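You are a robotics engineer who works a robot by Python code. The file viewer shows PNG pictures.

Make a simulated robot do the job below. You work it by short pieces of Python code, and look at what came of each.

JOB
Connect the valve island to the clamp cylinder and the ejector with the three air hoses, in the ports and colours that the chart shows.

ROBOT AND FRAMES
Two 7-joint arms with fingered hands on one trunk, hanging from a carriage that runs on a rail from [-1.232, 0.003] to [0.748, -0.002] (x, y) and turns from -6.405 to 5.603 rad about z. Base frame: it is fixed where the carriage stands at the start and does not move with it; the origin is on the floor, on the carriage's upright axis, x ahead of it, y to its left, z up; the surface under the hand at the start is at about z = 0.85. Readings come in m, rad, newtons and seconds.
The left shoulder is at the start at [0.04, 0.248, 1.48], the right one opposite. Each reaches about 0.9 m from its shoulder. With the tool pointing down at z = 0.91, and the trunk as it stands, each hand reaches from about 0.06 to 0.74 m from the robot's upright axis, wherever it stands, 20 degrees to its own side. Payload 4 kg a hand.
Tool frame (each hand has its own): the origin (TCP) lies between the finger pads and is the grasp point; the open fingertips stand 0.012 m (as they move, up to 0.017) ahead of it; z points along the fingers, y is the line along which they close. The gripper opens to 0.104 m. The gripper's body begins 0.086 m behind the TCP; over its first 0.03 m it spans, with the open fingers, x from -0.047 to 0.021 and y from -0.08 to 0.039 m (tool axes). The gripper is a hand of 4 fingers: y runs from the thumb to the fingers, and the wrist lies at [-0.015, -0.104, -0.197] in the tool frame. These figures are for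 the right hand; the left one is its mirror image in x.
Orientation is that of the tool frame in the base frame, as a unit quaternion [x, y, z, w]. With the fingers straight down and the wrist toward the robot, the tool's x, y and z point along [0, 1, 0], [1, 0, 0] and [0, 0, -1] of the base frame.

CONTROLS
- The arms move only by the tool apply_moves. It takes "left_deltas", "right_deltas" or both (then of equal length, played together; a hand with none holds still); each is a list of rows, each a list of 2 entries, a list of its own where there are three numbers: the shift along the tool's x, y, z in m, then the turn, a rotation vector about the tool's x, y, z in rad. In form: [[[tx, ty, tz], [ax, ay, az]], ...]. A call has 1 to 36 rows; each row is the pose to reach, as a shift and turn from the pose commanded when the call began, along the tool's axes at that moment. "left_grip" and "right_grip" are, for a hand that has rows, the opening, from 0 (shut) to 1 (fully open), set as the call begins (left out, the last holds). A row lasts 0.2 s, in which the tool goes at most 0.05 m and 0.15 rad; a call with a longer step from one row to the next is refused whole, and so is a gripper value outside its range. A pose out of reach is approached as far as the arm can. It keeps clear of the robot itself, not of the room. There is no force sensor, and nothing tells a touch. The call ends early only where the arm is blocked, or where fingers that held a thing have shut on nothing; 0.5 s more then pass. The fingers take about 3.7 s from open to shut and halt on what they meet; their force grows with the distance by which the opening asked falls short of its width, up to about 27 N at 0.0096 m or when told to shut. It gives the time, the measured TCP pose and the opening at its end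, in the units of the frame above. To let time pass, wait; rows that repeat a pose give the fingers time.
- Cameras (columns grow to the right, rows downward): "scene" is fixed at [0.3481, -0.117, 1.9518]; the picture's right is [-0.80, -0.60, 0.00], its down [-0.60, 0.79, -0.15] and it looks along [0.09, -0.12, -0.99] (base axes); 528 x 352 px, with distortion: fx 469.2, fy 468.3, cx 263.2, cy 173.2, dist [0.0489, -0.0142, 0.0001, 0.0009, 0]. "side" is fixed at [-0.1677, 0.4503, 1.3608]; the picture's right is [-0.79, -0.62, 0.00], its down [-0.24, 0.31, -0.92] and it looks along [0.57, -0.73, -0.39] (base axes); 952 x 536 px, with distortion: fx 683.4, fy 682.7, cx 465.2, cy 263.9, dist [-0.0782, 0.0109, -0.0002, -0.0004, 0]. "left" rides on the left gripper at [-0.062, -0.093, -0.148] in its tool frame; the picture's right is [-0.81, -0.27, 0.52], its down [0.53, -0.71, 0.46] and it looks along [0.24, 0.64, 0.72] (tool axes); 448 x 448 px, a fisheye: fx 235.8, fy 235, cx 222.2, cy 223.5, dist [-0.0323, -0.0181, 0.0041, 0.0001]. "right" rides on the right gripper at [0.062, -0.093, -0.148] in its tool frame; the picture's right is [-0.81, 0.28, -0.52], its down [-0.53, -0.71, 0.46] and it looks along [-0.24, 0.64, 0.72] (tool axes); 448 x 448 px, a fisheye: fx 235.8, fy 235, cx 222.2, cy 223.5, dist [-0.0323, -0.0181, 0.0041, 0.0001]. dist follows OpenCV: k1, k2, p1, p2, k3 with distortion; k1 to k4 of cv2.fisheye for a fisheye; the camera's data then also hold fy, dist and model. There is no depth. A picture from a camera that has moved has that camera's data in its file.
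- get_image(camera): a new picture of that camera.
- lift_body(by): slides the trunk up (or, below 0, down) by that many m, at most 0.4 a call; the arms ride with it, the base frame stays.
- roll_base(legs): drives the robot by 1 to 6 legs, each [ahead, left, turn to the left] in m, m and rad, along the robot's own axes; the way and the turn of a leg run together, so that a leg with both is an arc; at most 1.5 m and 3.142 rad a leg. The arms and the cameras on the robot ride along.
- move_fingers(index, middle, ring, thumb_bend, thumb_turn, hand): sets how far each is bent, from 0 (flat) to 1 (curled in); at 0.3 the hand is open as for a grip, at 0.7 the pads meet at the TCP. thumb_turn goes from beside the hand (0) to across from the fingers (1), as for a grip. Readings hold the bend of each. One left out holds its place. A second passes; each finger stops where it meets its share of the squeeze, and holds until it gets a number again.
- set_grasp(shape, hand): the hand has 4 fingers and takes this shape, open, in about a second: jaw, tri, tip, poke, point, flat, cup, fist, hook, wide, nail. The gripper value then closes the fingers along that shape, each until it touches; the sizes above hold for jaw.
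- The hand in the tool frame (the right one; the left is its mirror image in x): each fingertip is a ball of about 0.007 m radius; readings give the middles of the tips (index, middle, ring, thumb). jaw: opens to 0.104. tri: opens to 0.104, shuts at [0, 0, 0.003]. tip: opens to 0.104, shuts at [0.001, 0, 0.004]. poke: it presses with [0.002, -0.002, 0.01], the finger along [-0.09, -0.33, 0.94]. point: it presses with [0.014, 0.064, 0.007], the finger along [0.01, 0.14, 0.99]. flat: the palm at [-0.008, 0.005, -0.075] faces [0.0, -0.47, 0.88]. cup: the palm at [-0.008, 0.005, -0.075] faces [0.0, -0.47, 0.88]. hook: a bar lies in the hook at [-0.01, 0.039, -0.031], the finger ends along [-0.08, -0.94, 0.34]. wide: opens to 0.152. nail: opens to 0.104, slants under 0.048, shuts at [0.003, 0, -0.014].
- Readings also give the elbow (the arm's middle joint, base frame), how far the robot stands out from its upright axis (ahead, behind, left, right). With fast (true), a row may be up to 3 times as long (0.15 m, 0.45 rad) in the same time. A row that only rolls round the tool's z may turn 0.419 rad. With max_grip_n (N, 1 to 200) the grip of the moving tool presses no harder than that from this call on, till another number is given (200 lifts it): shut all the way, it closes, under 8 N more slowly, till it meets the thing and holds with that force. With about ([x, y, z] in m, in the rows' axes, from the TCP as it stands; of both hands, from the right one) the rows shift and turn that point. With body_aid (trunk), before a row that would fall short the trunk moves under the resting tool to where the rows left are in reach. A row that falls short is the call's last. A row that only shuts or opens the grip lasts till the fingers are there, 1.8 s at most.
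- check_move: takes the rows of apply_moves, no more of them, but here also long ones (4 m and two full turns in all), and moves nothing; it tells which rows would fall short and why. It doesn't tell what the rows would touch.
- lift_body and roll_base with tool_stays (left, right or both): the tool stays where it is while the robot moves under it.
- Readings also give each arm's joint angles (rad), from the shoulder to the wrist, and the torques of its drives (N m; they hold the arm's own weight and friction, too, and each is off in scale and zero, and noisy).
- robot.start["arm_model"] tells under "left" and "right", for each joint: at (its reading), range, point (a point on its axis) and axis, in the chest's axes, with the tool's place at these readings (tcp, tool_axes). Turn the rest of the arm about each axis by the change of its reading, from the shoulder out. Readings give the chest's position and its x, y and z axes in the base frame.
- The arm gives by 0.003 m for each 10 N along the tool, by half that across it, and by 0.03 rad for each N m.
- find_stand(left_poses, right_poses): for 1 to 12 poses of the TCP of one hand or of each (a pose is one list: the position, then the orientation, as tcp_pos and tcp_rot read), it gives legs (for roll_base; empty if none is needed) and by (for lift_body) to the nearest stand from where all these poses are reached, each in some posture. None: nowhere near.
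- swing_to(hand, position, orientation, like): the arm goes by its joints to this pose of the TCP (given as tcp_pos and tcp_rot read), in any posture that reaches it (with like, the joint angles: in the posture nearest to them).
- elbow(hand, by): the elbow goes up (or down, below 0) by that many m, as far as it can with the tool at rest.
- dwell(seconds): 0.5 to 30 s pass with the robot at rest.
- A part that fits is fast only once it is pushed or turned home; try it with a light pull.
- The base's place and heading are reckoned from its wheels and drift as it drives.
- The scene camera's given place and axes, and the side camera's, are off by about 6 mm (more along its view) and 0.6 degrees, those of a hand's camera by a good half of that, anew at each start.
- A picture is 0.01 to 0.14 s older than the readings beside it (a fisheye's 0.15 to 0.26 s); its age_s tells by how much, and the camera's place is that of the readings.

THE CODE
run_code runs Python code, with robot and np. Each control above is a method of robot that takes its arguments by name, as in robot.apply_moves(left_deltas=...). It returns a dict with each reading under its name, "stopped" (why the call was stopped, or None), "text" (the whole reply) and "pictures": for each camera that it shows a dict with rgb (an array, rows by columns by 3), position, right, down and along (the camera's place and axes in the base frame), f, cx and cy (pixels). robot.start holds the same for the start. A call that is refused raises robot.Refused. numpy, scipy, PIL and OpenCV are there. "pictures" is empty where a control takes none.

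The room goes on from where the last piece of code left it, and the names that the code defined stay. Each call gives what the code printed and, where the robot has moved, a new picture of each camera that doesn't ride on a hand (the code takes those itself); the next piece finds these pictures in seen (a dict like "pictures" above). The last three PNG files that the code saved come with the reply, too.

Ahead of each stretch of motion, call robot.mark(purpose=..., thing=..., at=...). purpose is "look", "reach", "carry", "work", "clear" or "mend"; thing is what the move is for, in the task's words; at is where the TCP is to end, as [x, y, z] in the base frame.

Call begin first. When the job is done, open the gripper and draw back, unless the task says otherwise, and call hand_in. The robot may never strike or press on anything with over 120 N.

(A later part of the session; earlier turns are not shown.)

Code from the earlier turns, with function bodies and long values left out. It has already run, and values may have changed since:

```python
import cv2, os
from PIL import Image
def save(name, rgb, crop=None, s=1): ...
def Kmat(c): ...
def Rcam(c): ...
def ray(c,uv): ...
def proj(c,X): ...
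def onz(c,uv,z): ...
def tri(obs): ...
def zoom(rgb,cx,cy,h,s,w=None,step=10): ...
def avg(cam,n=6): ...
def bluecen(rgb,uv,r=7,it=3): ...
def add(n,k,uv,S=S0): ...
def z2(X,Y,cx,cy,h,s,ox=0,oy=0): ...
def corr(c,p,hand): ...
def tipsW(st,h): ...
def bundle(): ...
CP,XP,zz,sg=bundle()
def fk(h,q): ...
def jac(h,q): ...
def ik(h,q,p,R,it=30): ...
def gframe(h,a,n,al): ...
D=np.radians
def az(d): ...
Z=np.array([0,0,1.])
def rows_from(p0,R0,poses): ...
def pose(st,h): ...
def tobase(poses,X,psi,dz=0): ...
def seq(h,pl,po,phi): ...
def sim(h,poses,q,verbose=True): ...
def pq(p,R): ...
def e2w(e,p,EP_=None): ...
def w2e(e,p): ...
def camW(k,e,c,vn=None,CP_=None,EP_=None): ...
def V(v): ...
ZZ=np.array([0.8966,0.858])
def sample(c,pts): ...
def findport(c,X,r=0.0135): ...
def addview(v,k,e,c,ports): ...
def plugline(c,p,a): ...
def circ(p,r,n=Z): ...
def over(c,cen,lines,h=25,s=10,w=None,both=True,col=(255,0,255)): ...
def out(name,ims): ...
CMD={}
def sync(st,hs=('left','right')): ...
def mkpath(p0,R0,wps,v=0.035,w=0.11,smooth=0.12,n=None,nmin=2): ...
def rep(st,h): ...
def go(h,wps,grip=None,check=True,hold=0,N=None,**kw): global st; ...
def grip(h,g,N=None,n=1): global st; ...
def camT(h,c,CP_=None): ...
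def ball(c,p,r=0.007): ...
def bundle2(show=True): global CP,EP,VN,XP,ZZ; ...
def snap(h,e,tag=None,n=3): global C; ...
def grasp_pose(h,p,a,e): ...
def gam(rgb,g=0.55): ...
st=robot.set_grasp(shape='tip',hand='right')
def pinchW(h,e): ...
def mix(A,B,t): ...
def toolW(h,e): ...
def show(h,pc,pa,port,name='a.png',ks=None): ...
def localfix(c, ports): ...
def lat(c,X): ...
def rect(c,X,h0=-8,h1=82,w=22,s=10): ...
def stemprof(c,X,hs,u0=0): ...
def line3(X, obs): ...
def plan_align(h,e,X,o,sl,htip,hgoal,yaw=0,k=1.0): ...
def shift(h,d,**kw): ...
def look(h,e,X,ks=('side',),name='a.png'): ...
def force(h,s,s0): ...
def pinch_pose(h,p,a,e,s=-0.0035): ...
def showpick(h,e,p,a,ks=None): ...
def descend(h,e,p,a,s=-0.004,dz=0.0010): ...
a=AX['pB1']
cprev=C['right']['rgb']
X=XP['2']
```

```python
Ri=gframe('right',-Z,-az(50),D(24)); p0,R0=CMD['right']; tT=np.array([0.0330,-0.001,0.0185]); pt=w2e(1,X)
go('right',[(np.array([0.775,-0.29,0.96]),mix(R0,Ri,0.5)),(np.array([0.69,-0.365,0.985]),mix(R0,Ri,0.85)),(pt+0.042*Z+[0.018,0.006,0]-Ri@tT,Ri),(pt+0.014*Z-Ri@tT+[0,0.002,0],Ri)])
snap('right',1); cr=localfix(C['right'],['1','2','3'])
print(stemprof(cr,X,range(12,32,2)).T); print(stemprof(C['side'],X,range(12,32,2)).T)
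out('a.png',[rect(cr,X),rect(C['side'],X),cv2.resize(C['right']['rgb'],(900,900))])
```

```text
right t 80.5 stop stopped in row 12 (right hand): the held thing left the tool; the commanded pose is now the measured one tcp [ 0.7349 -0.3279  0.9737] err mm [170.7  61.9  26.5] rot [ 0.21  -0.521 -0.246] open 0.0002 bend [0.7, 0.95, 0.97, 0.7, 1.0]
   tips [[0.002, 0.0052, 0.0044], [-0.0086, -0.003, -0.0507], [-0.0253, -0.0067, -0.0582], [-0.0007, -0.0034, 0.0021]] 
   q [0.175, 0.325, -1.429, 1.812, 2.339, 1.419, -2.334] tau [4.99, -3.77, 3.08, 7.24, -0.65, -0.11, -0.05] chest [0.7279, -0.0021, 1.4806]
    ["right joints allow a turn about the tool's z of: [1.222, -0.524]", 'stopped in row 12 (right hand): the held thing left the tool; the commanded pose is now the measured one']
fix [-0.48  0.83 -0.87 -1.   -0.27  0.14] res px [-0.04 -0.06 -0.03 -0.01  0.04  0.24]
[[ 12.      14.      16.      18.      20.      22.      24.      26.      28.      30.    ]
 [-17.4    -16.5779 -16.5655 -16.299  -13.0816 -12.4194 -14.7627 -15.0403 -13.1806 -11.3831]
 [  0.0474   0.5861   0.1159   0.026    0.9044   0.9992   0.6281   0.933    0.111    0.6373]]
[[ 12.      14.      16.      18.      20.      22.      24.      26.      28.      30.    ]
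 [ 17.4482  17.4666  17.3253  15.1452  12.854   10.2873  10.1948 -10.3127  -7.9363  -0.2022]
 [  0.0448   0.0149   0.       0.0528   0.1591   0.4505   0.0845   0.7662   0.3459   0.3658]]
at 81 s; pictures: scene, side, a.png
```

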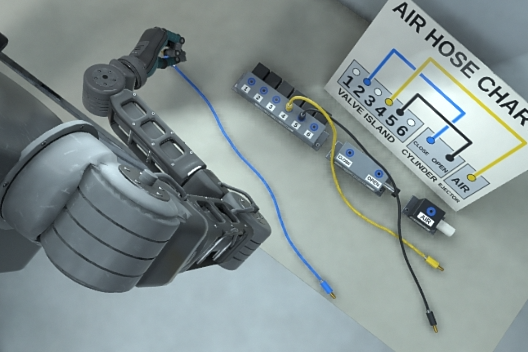

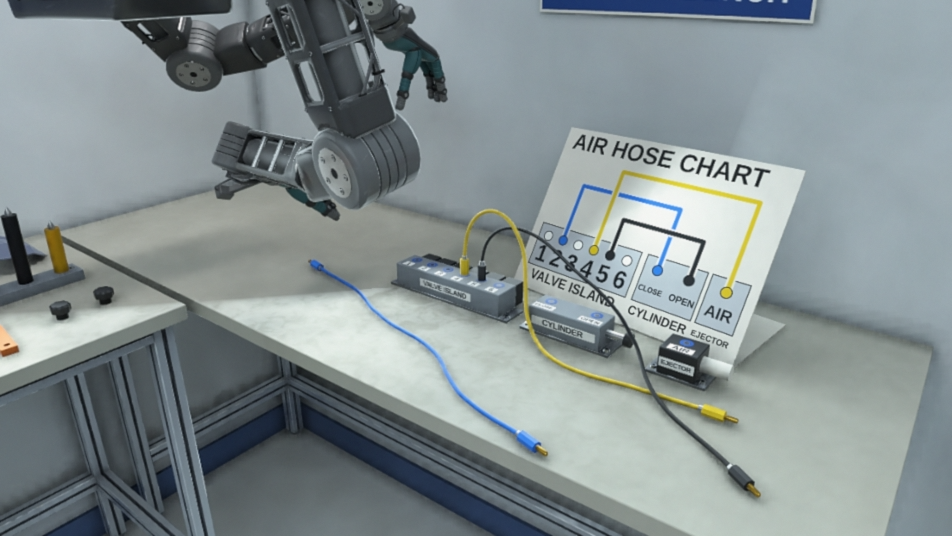

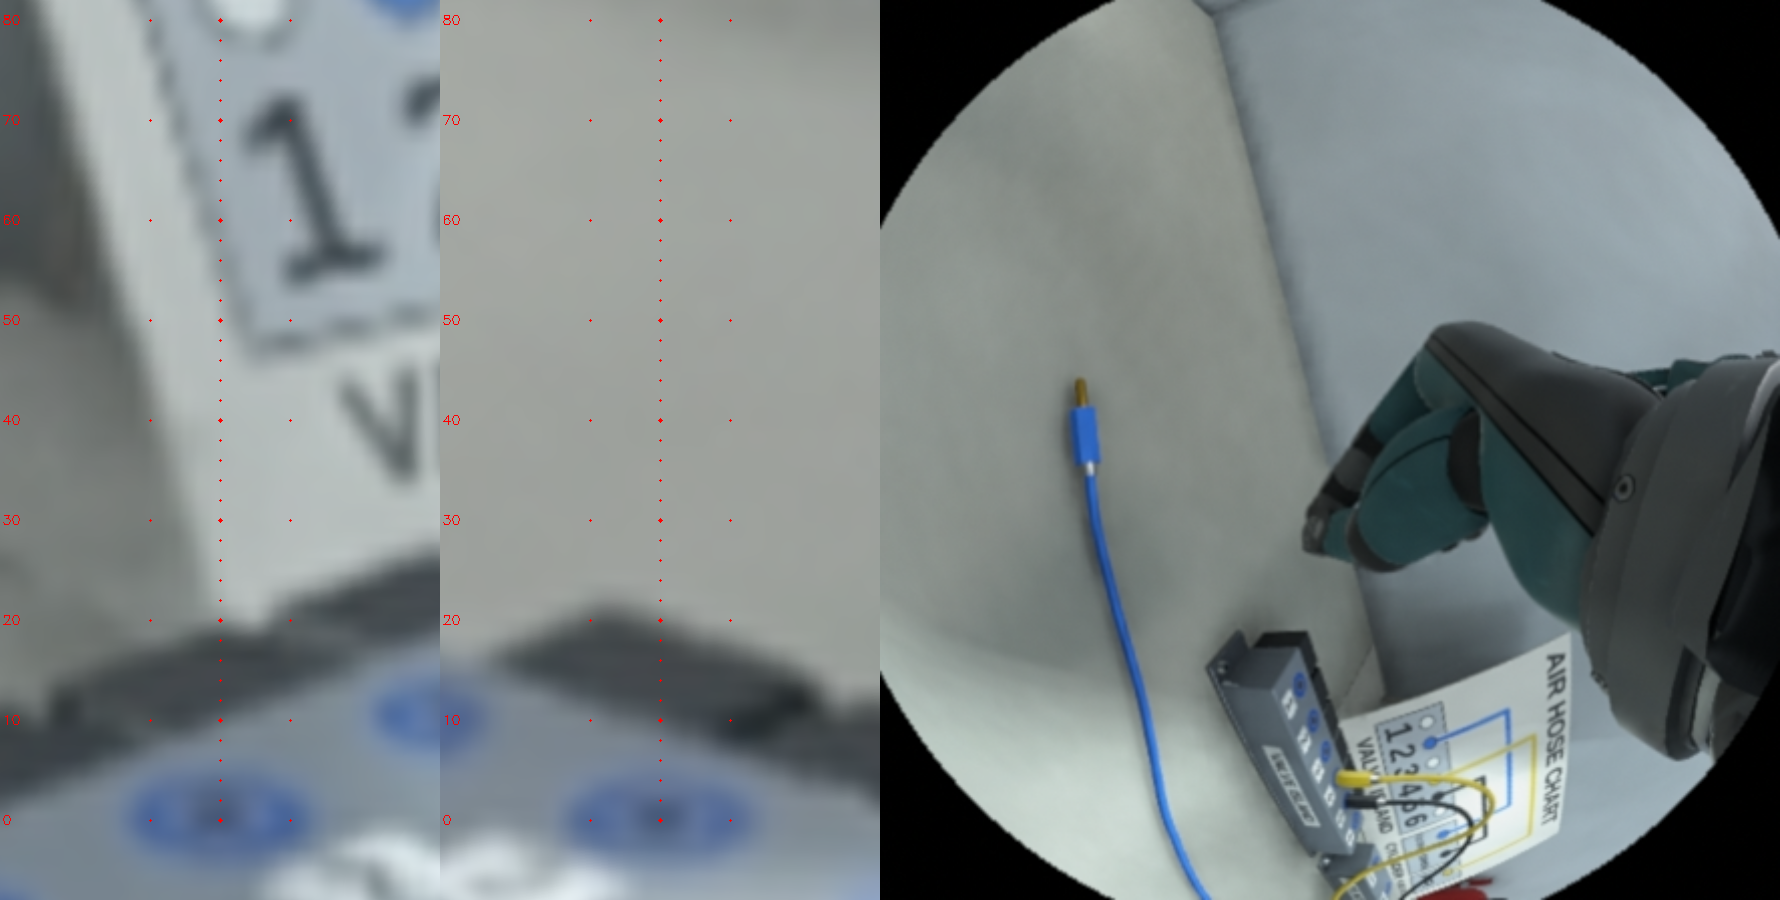

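```python
sync(st,['right'])
A=onz(cr,np.array([1088-880,464])*448/900-0.25,ZZ[1]); B=onz(cr,np.array([1080-880,378])*448/900-0.25,ZZ[1])
a=(B-A)/np.linalg.norm(B-A); pb=A+a*0.014; print(pb,np.degrees(np.arctan2(a[1],a[0])),np.linalg.norm(B-A))
out('a.png',[over(c_,pb,plugline(c_,pb,a),hh,s) for c_,hh,s in[(cr,40,6),(C['side'],20,12),(C['left'],30,8)]])
print(onz(C['scene'],(327,288),ZZ[1]),onz(C['scene'],(335,298),ZZ[1]))
```

```text
[ 0.7944 -0.3257  0.8572] -12.74940524180778 0.04502667908397254
[ 0.1763 -0.1184  0.8572] [ 0.1494 -0.1115  0.8572]
at 81 s; pictures: a.png
```

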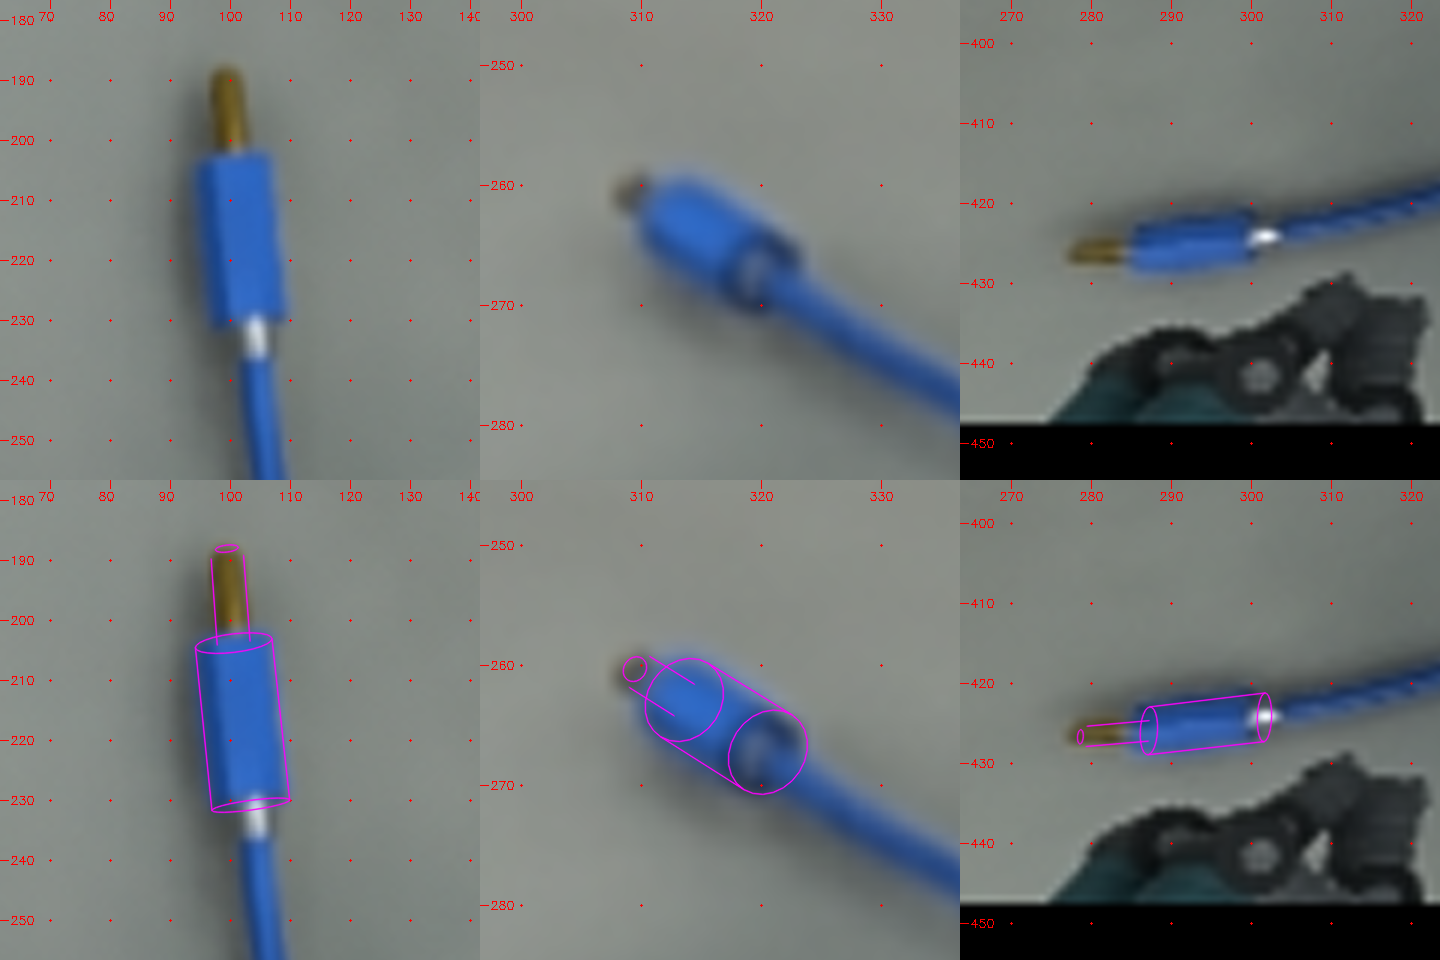

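```python
pb=pb+[0.0008,0.0003,0]
pg,Rg=pinch_pose('right',pb,a,1,s=-0.005); p0,R0=CMD['right']
robot.mark(purpose="mend",thing="blue air hose, valve island end",at=[float(x) for x in pg])
go('right',[(pg+0.05*Z-0.012*a,mix(R0,Rg,0.9)),(pg+0.02*Z-0.004*a,Rg)],grip=0.21)
snap('right',1)
showpick('right',1,pb,a)
```

```text
right t 83.8 stop None tcp [ 0.7847 -0.3254  0.8805] err mm [ 0.5 -0.7 -0.8] rot [ 0.001  0.002 -0.002] open 0.0213 bend [0.6, 0.93, 0.95, 0.62, 1.0]
   tips [[0.0001, 0.0184, 0.0037], [-0.0089, -0.0036, -0.0472], [-0.0245, -0.0069, -0.0548], [0.0005, -0.0193, 0.0038]] 
   q [-0.058, 0.283, -1.075, 1.611, 2.525, 0.845, -1.342] tau [3.42, -2.82, 1.13, 8.14, -0.46, -0.21, -0.17] chest [0.728, -0.002, 1.4806]
    ["right joints allow a turn about the tool's z of: [1.047, -5.934]"]
tips s,lat,z [[ -8.5878 -19.4522  20.0465]
 [ -8.0894  18.2466  20.143 ]]
at 84 s; pictures: scene, side, a.png
```

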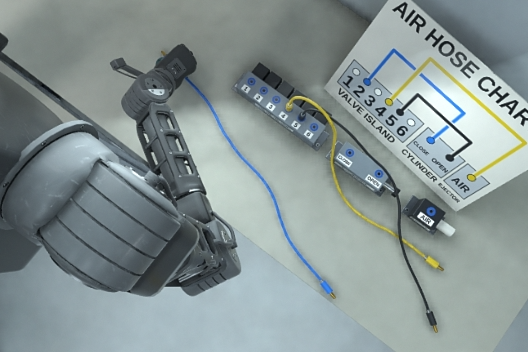

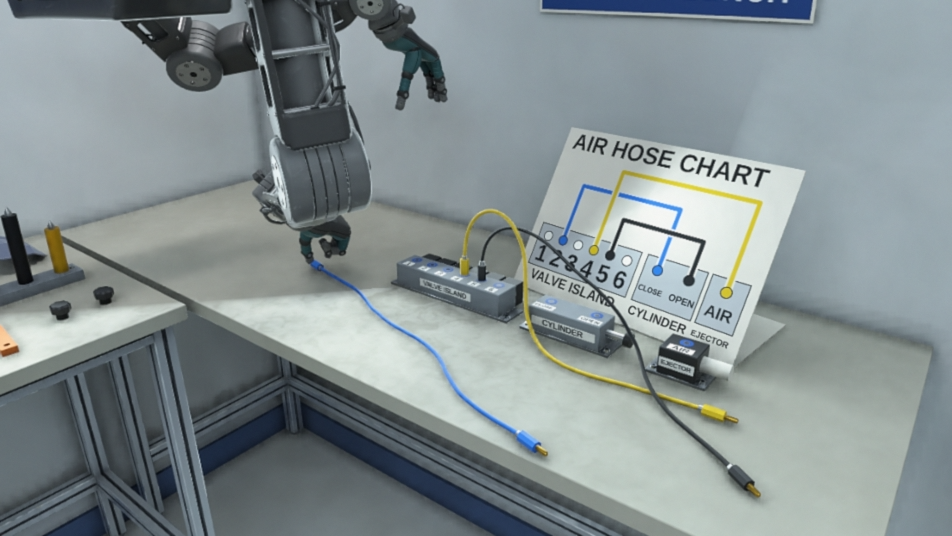

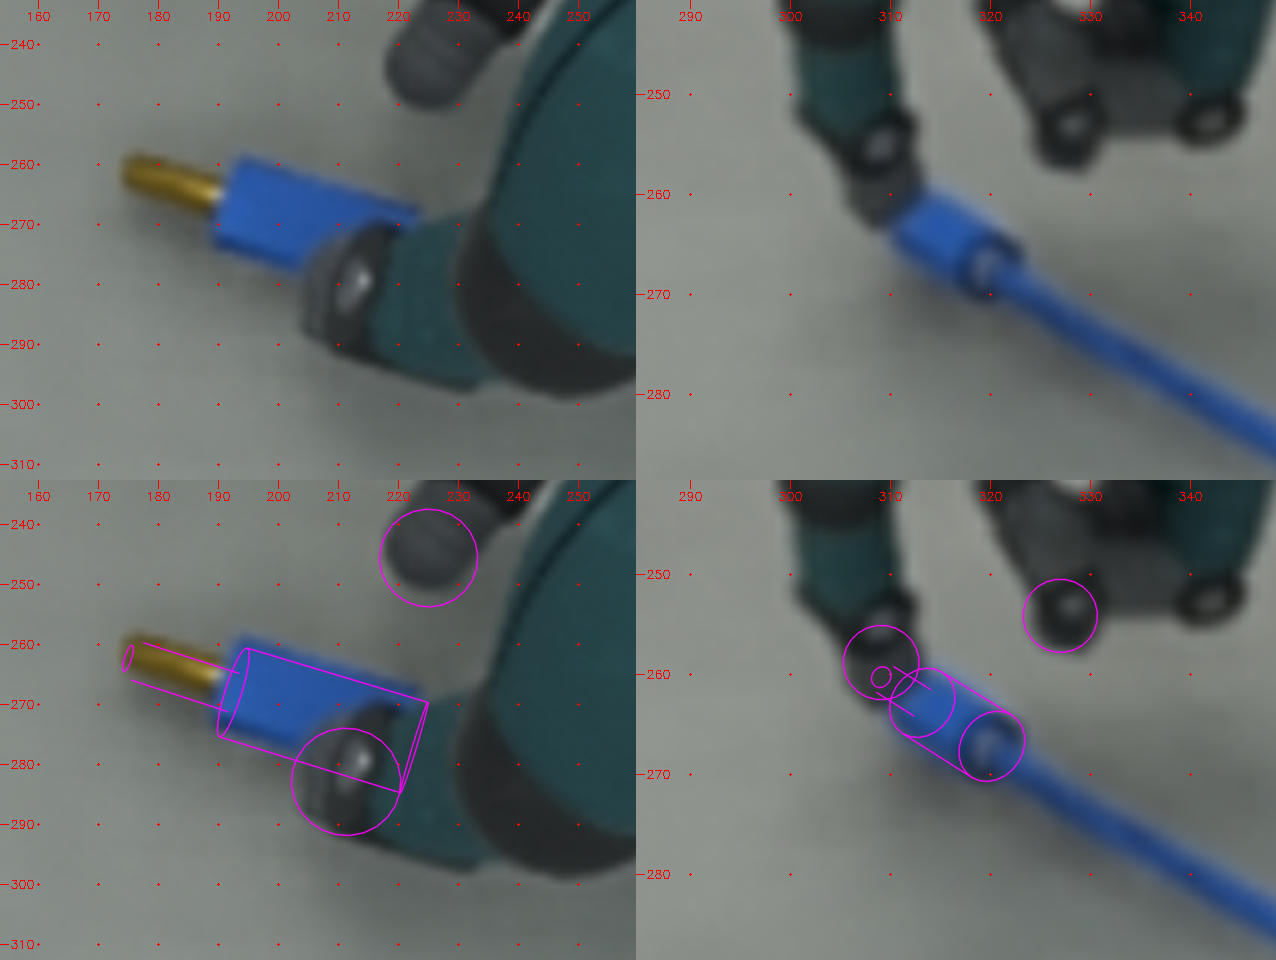

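```python
descend('right',1,pb,a,s=-0.005,dz=0.0022)
showpick('right',1,pb,a)
```

```text
d [  3.3893  -0.1488 -17.8947]
right t 84.9 stop None tcp [ 0.788  -0.3264  0.8644] err mm [ 0.4 -1.5  1. ] rot [-0.004  0.003  0.001] open 0.0213 bend [0.6, 0.93, 0.95, 0.62, 1.0]
   tips [[0.0001, 0.0184, 0.0037], [-0.0089, -0.0036, -0.0472], [-0.0245, -0.0069, -0.0548], [0.0005, -0.0193, 0.0038]] 
   q [-0.051, 0.255, -1.075, 1.536, 2.491, 0.806, -1.304] tau [3.21, -2.8, 1.3, 7.36, -0.29, -0.27, -0.14] chest [0.7279, -0.0021, 1.4806]
    ["right joints allow a turn about the tool's z of: [1.047, -5.934]"]
right t 86.4 stop None tcp [ 0.7869 -0.3261  0.8622] err mm [-0.7 -1.2 -1.2] rot [-0.003  0.003 -0.003] open 0.0077 bend [0.65, 0.97, 0.99, 0.67, 1.0]
   tips [[0.0006, 0.0126, 0.0038], [-0.008, -0.0037, -0.0534], [-0.0253, -0.0064, -0.0609], [0.0014, -0.0107, 0.0023]] 
   q [-0.051, 0.255, -1.075, 1.534, 2.491, 0.806, -1.304] tau [3.33, -2.96, 1.37, 7.34, -0.31, -0.32, -0.07] chest [0.7279, -0.0021, 1.4806]
    ["right joints allow a turn about the tool's z of: [1.047, -5.934]"]
tips s,lat,z [[ -5.7907 -13.8653   1.9335]
 [ -5.6796   9.4407   3.5449]]
at 86 s; pictures: scene, side, a.png
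```

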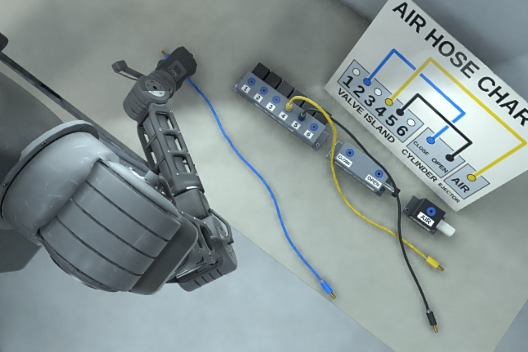

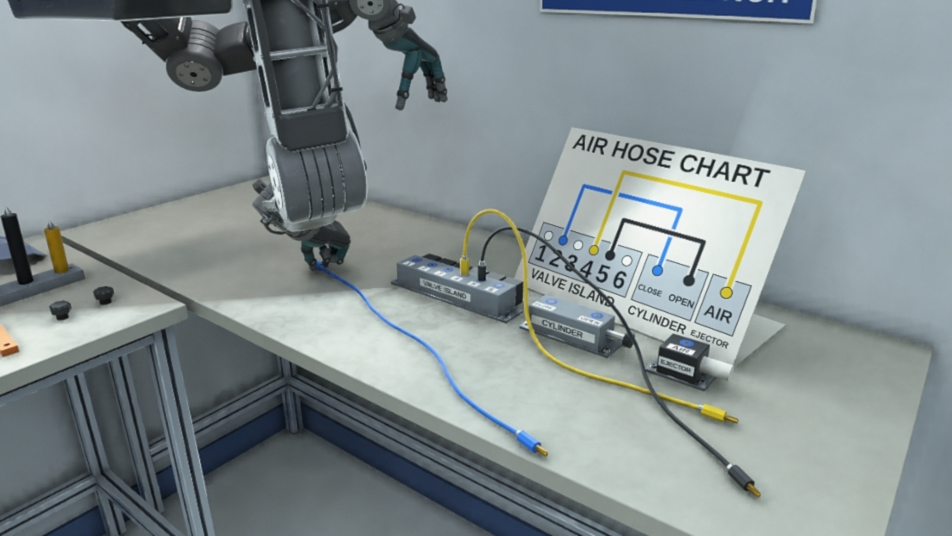

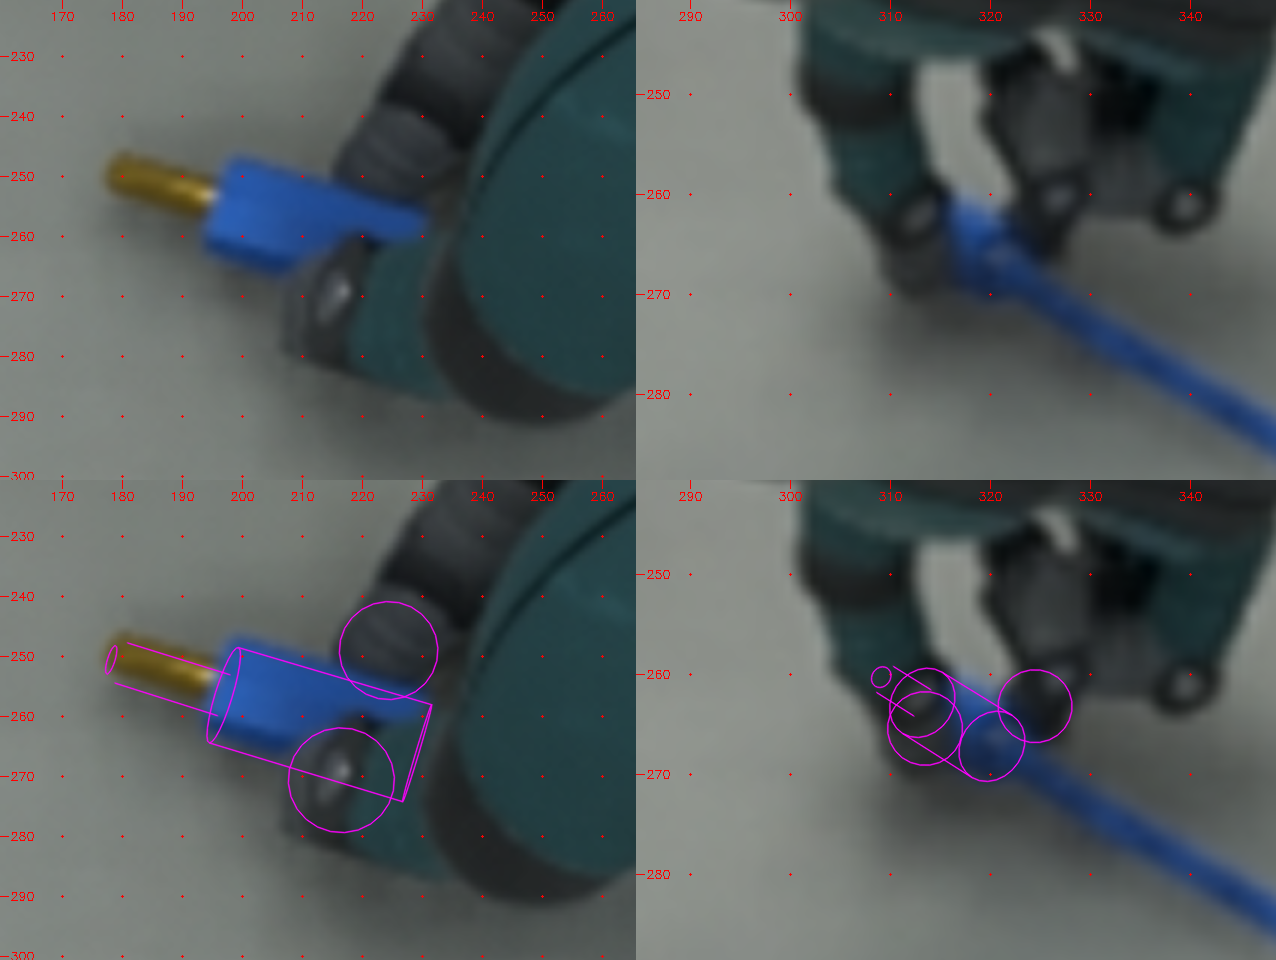

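```python
robot.mark(purpose="carry",thing="blue air hose to valve island port 2",at=[0.565,-0.390,0.917])
Ri=gframe('right',-Z,-az(48),D(24)); p0,R0=CMD['right']; tT=np.array([0.0325,-0.0003,0.0195]); pt=w2e(1,X)
go('right',[(p0+[-0.003,0,0.035],R0),(np.array([0.72,-0.365,0.975]),mix(R0,Ri,0.6)),(pt+0.042*Z+[0.018,0.004,0]-Ri@tT,Ri),(pt+0.013*Z-Ri@tT+[0,0.002,0],Ri)],v=0.03,w=0.1)
snap('right',1); cr=localfix(C['right'],['1','2','3'])
print(stemprof(cr,X,range(12,32,2)).T); print(stemprof(C['side'],X,range(12,32,2)).T)
out('a.png',[rect(cr,X),rect(C['side'],X),cv2.resize(C['right']['rgb'],(900,900))])
```

```text
right t 91.5 stop None tcp [ 0.5664 -0.3889  0.9452] err mm [ 1.9 -0.3 -1. ] rot [-0.002 -0.003 -0.003] open 0.0076 bend [0.65, 1.0, 1.0, 0.67, 1.0]
   tips [[0.0011, 0.0123, 0.0044], [-0.0078, -0.0028, -0.0591], [-0.0253, -0.0049, -0.0657], [0.0014, -0.0107, 0.0023]] 
   q [0.29, 0.649, -1.527, 1.744, 2.164, 1.302, -2.496] tau [5.78, 3.29, 3.89, 6.3, -0.68, 0.51, -0.13] chest [0.728, -0.002, 1.4808]
    ["right joints allow a turn about the tool's z of: [2.443, -0.524]"]
fix [ 0.06 -0.32  1.99  0.31  0.17 -0.06] res px [-0.02  0.03 -0.1   0.17  0.16 -0.37]
[[12.     14.     16.     18.     20.     22.     24.     26.     28.     30.    ]
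 [-3.544  -3.5062 -3.4204 -3.2841 -3.1619 -3.1405 -3.103  -4.1835 14.2152 16.8318]
 [38.176  55.4887 70.7814 80.1023 84.0279 88.0385 78.7501 11.014   0.5317  0.0936]]
code19:27: RuntimeWarning: divide by zero encountered in divide
  f=sample(c,X+((us+u)[:,None]*lat(c,X)+h*Z)/1000); y=f[:,0]-f[:,2]; bg=max(np.median(y[:12]),np.median(y[-12:])); w=np.clip((y-bg)/(y.max()-bg)-0.25,0,0.35); u=u+(w*us).sum()/w.sum()
code19:27: RuntimeWarning: invalid value encountered in divide
  f=sample(c,X+((us+u)[:,None]*lat(c,X)+h*Z)/1000); y=f[:,0]-f[:,2]; bg=max(np.median(y[:12]),np.median(y[-12:])); w=np.clip((y-bg)/(y.max()-bg)-0.25,0,0.35); u=u+(w*us).sum()/w.sum()
[[12.     14.     16.     18.     20.     22.     24.     26.     28.     30.    ]
 [-2.0022 -2.1309 -2.0538 -1.9755 -1.9734 -2.2563 17.4536 17.4462     nan 15.4866]
 [18.5814 28.7175 34.5776 33.8434 31.3277 18.1355  0.6287  0.2614  0.      0.0445]]
at 92 s; pictures: scene, side, a.png
```

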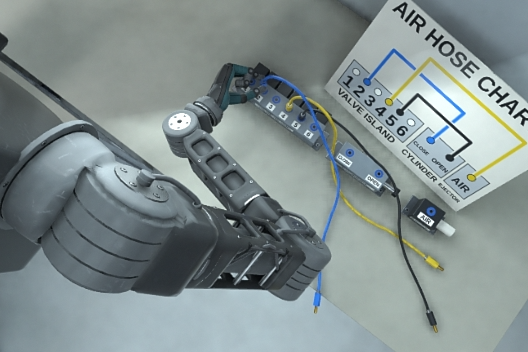

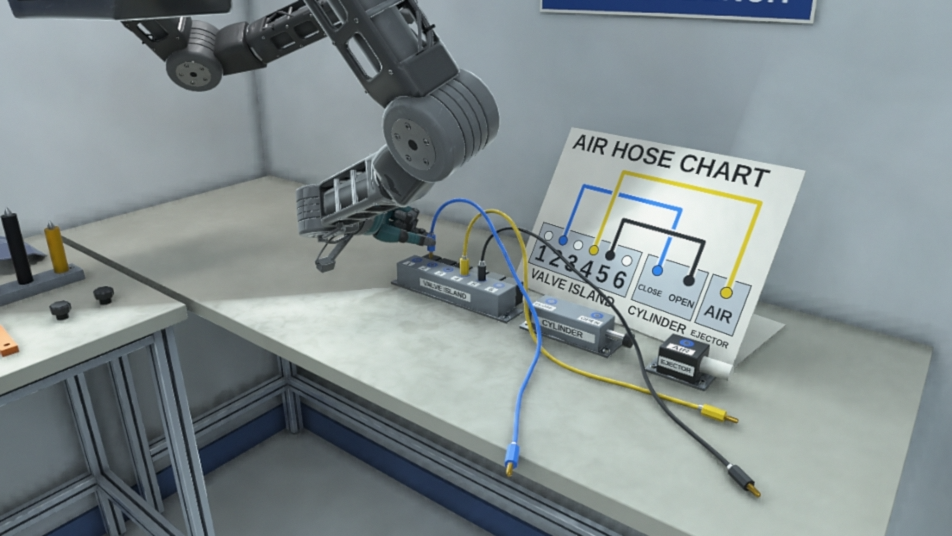

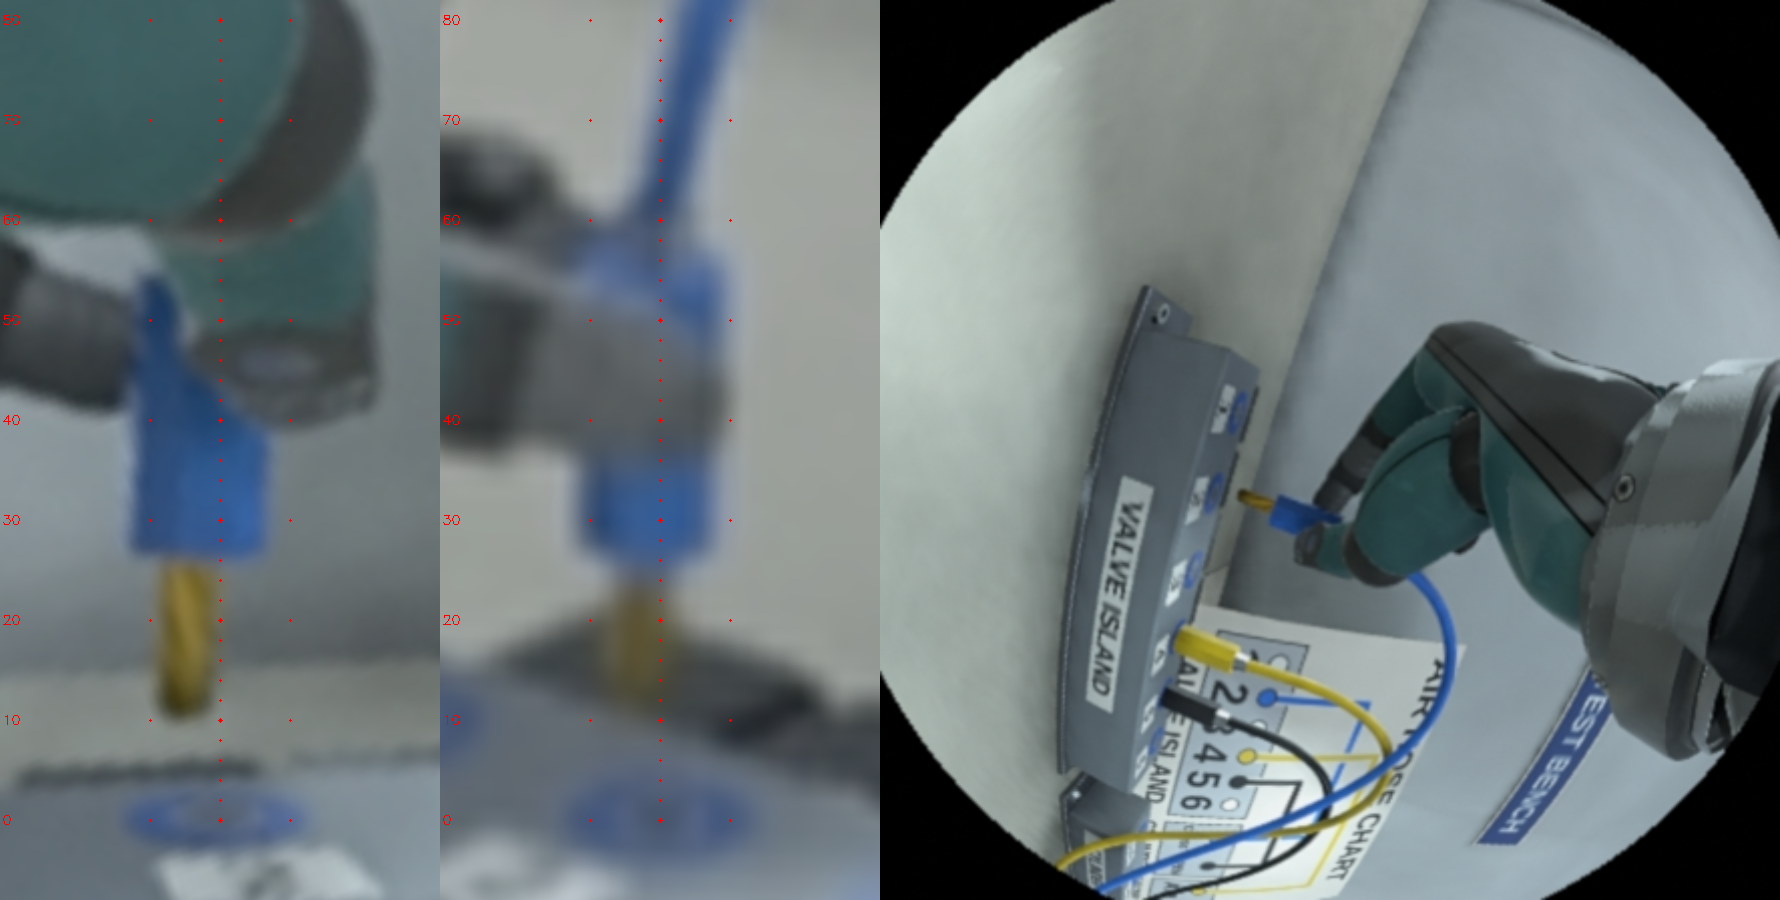

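```python
o,sl=line3(X,[(cr,-3.5,13,.2),(cr,-3.1,24,.2),(cr,-2.2,50,.5),(C['side'],-2.15,14,.3),(C['side'],-1.5,30,.4),(C['side'],0.2,62,.5)]); print(o,sl)
pn,Rn=plan_align('right',1,X,o,sl,10,3)
go('right',[(pn,Rn)],v=0.006); ST_FREE=st
snap('right',1); cr=localfix(C['right'],['1','2','3'])
print(stemprof(cr,X,range(4,18,2)).T); print(stemprof(C['side'],X,range(4,18,2)).T)
out('a.png',[rect(cr,X),rect(C['side'],X)])
```

```text
[ 3.9883 -0.2104] [-0.0413 -0.0269]
tip off [ 3.5755 -0.4792 10.    ] tilt [-1.5379  2.3624  0.    ] tip in tool [0.0341 0.0023 0.0208] axis in tool [0.9317 0.0089 0.3632]
right t 96.3 stop None tcp [ 0.5636 -0.3878  0.9385] err mm [ 1.  -0.7 -0.4] rot [-0.007 -0.001 -0.003] open 0.0078 bend [0.65, 1.0, 1.0, 0.68, 1.0]
   tips [[0.0011, 0.0123, 0.0044], [-0.0077, -0.002, -0.0592], [-0.0252, -0.0038, -0.066], [-0.0006, -0.0118, 0.0036]] 
   q [0.298, 0.625, -1.562, 1.688, 2.129, 1.335, -2.482] tau [6.43, 2.18, 4.1, 5.75, -0.67, 0.44, -0.14] chest [0.728, -0.002, 1.4808]
    ["right joints allow a turn about the tool's z of: [2.269, -0.698]"]
fix [-0.2   0.02  3.11  0.14  0.05 -0.16] res px [-0.08  0.1  -0.05  0.03  0.16 -0.18]
[[ 4.      6.      8.     10.     12.     14.     16.    ]
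 [ 1.2237  1.2365  1.2551  1.3361  1.3636  1.3102  1.1996]
 [26.9398 48.7779 62.8913 74.0402 84.8021 90.1787 82.8277]]
[[  4.       6.       8.      10.      12.      14.      16.    ]
 [ -0.3234  -0.4133  -0.4372  -0.4347  -0.5663  -0.9134 -10.1876]
 [ 32.8267  36.2397  38.0509  41.2583  41.8398  33.5162   1.4533]]
at 97 s; pictures: scene, side, a.png
```

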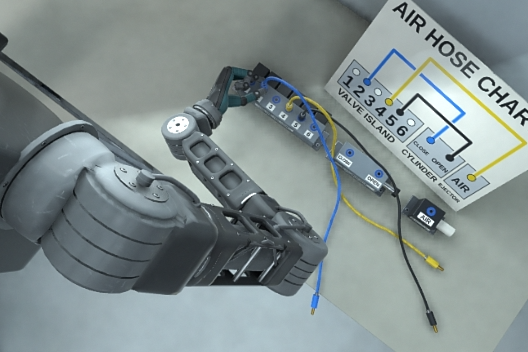

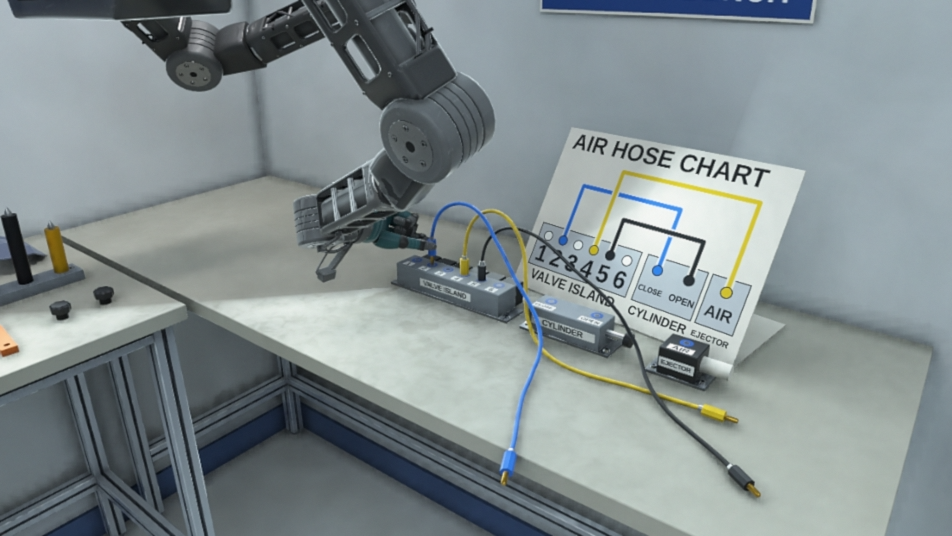

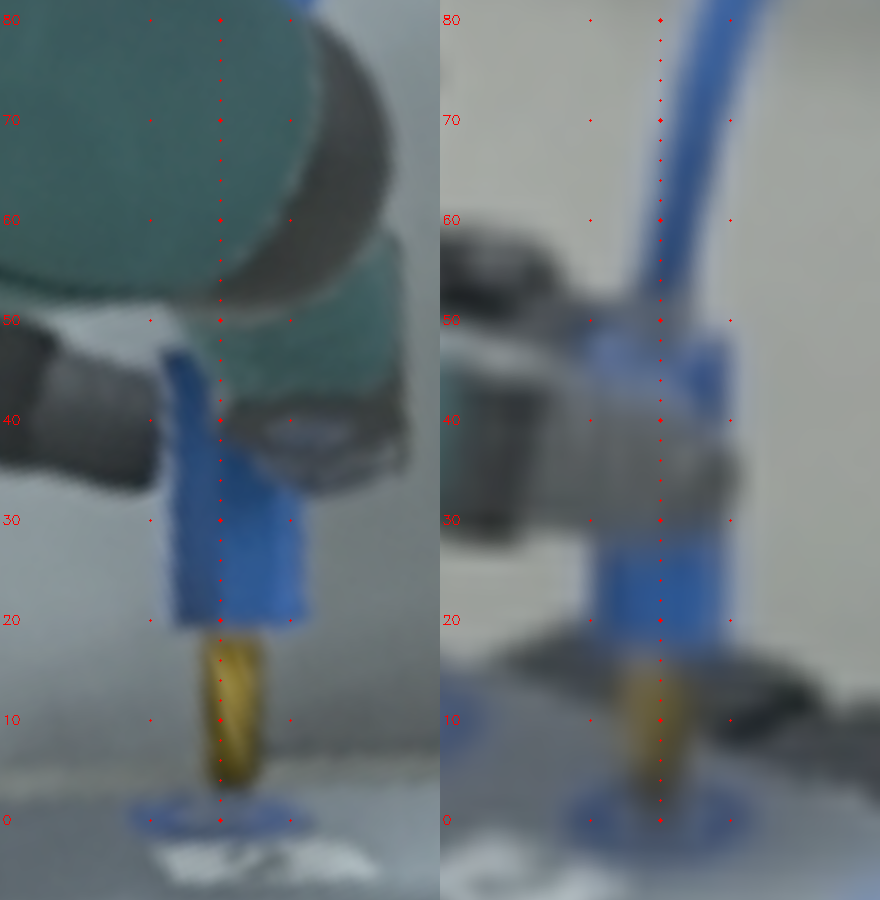

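```python
p,R=CMD['right']
d=-np.linalg.solve(np.array([lat(cr,X)[:2],lat(C['side'],X)[:2]]),[1.1,-0.4]); print(d)
go('right',[(p+np.r_[d,-1]/1000,R),(p+np.r_[d,-10]/1000,R)],v=0.002,smooth=0.05)
print(force('right',st,ST_FREE))
look('right',1,X)
```

```text
[ 0.816  -1.5498]
right t 99.1 stop None tcp [ 0.5641 -0.3888  0.9292] err mm [ 0.7 -0.2  0.3] rot [-0.008 -0.002 -0.004] open 0.0095 bend [0.66, 1.0, 1.0, 0.67, 1.0]
   tips [[0.0021, 0.0115, 0.0042], [-0.0077, -0.002, -0.0592], [-0.0252, -0.0038, -0.066], [0.0011, -0.0112, 0.003]] 
   q [0.295, 0.607, -1.56, 1.646, 2.121, 1.323, -2.461] tau [4.72, 2.48, 2.76, 4.82, 0.2, 0.16, 0.02] chest [0.7279, -0.0022, 1.4809]
    ["right joints allow a turn about the tool's z of: [2.094, -0.698]"]
[-0.2704  1.1338 -3.997 ]
at 99 s; pictures: scene, side, a.png
```

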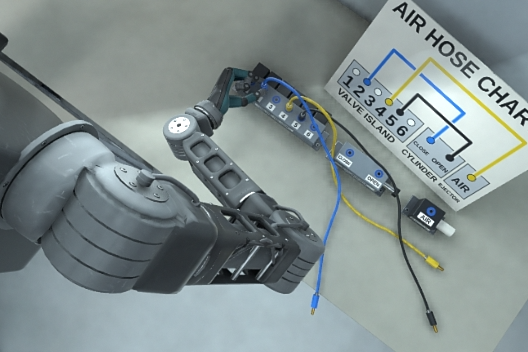

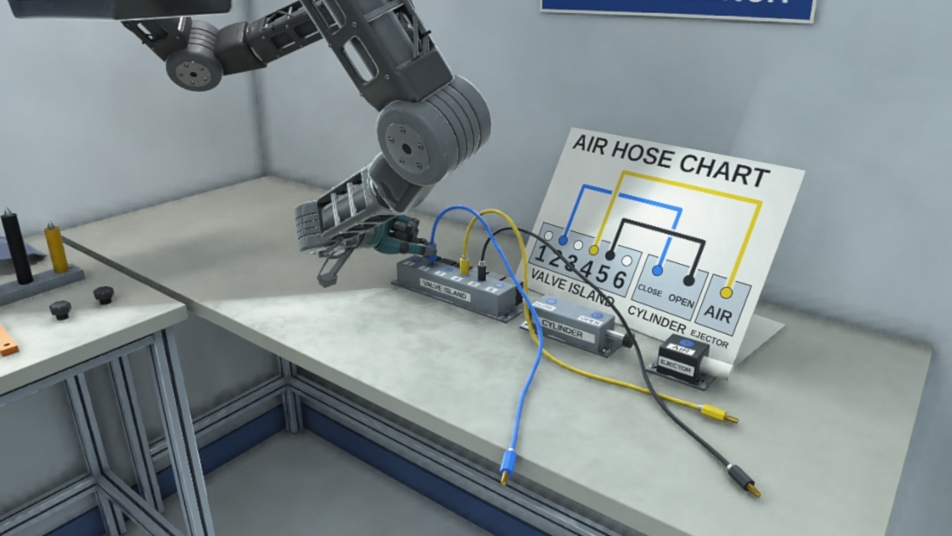

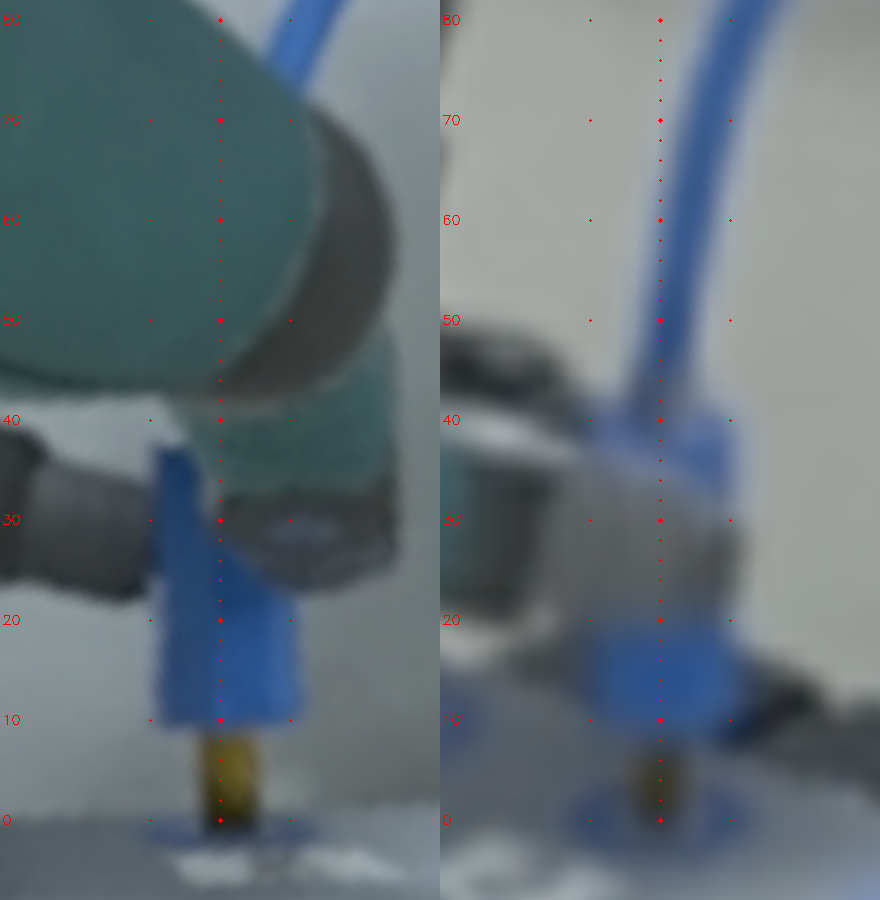

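```python
robot.mark(purpose="work",thing="press blue hose plug home in port 2",at=[float(x) for x in CMD['right'][0]-0.015*Z])
p,R=CMD['right']
go('right',[(p+np.array([0,0,-6])/1000,R),(p+np.array([-1.3,1.8,-24])/1000,R)],v=0.003,grip=0,N=200); print(force('right',st,ST_FREE))
look('right',1,X)
```

```text
right t 101.7 stop None tcp [ 0.5648 -0.3885  0.9101] err mm [ 2.7 -1.7  5.2] rot [-0.019 -0.007 -0.004] open 0.0074 bend [0.65, 1.0, 1.0, 0.68, 1.0]
   tips [[0.0004, 0.0119, 0.0039], [-0.0077, -0.002, -0.0592], [-0.0252, -0.0038, -0.066], [-0.0059, -0.0083, 0.0019]] 
   q [0.279, 0.571, -1.564, 1.564, 2.084, 1.314, -2.405] tau [0.18, 4.96, 0.05, 0.11, 2.77, -1.64, 0.43] chest [0.7278, -0.0024, 1.4809]
    ["right joints allow a turn about the tool's z of: [1.745, -0.698]"]
[ -1.0119  -1.419  -20.6982]
at 102 s; pictures: scene, side, a.png
```

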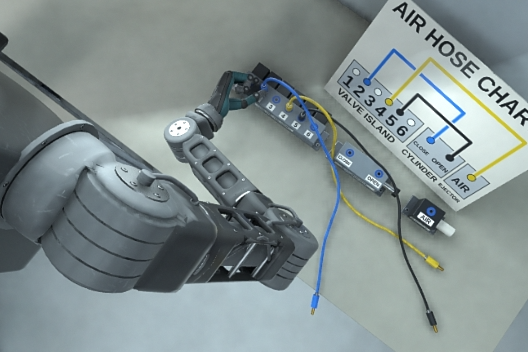

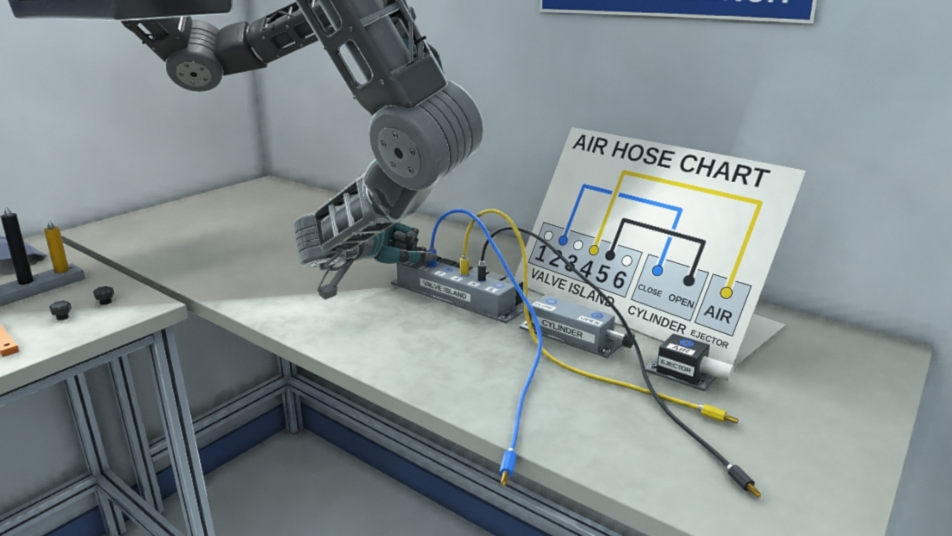

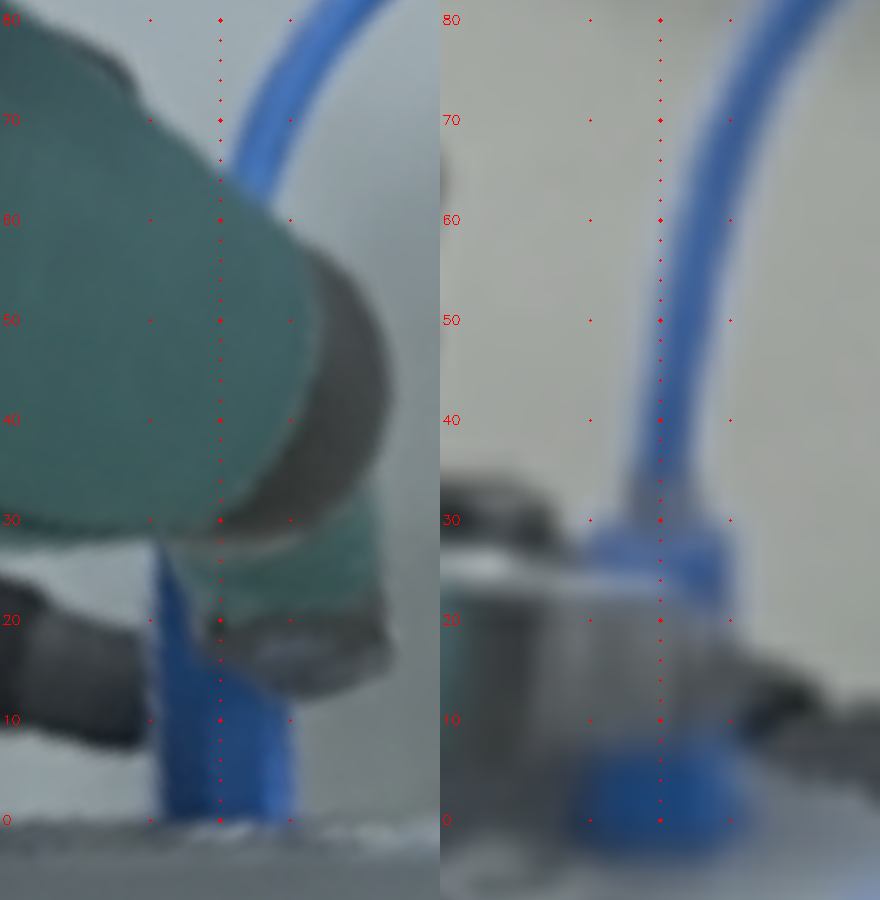

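```python
robot.mark(purpose="work",thing="light pull on blue hose plug in port 2",at=[float(x) for x in CMD['right'][0]+0.0135*Z])
shift('right',[1.3,-1.8,13.5],v=0.005); print(force('right',st,ST_FREE))
look('right',1,X)
s=avg('side',8); sC=avg('scene',8)
pts=[(315,303),(435,263),(433,321)]; pts2=[(507,467),(718,414),(744,482)]
Image.fromarray(np.vstack([np.hstack([zoom(sC['rgb'],x,y,20,12) for x,y in pts]),np.hstack([zoom(s['rgb'],x,y,30,8) for x,y in pts2])])).save('b.png')
```

```text
right t 103.0 stop None tcp [ 0.5637 -0.3884  0.9137] err mm [ 0.3  0.2 -4.7] rot [ 0.002 -0.001 -0.   ] open 0.0073 bend [0.65, 1.0, 1.0, 0.68, 1.0]
   tips [[0.0023, 0.0129, 0.0038], [-0.0077, -0.002, -0.0592], [-0.0252, -0.0038, -0.066], [-0.0021, -0.0095, 0.0019]] 
   q [0.283, 0.588, -1.555, 1.599, 2.112, 1.304, -2.438] tau [8.86, 3.02, 4.93, 6.69, -1.57, 1.4, -0.32] chest [0.7282, -0.0019, 1.4807]
    ["right joints allow a turn about the tool's z of: [1.92, -0.698]"]
[-1.5712  0.8395  6.163 ]
at 103 s; pictures: scene, side, a.png, b.png
```

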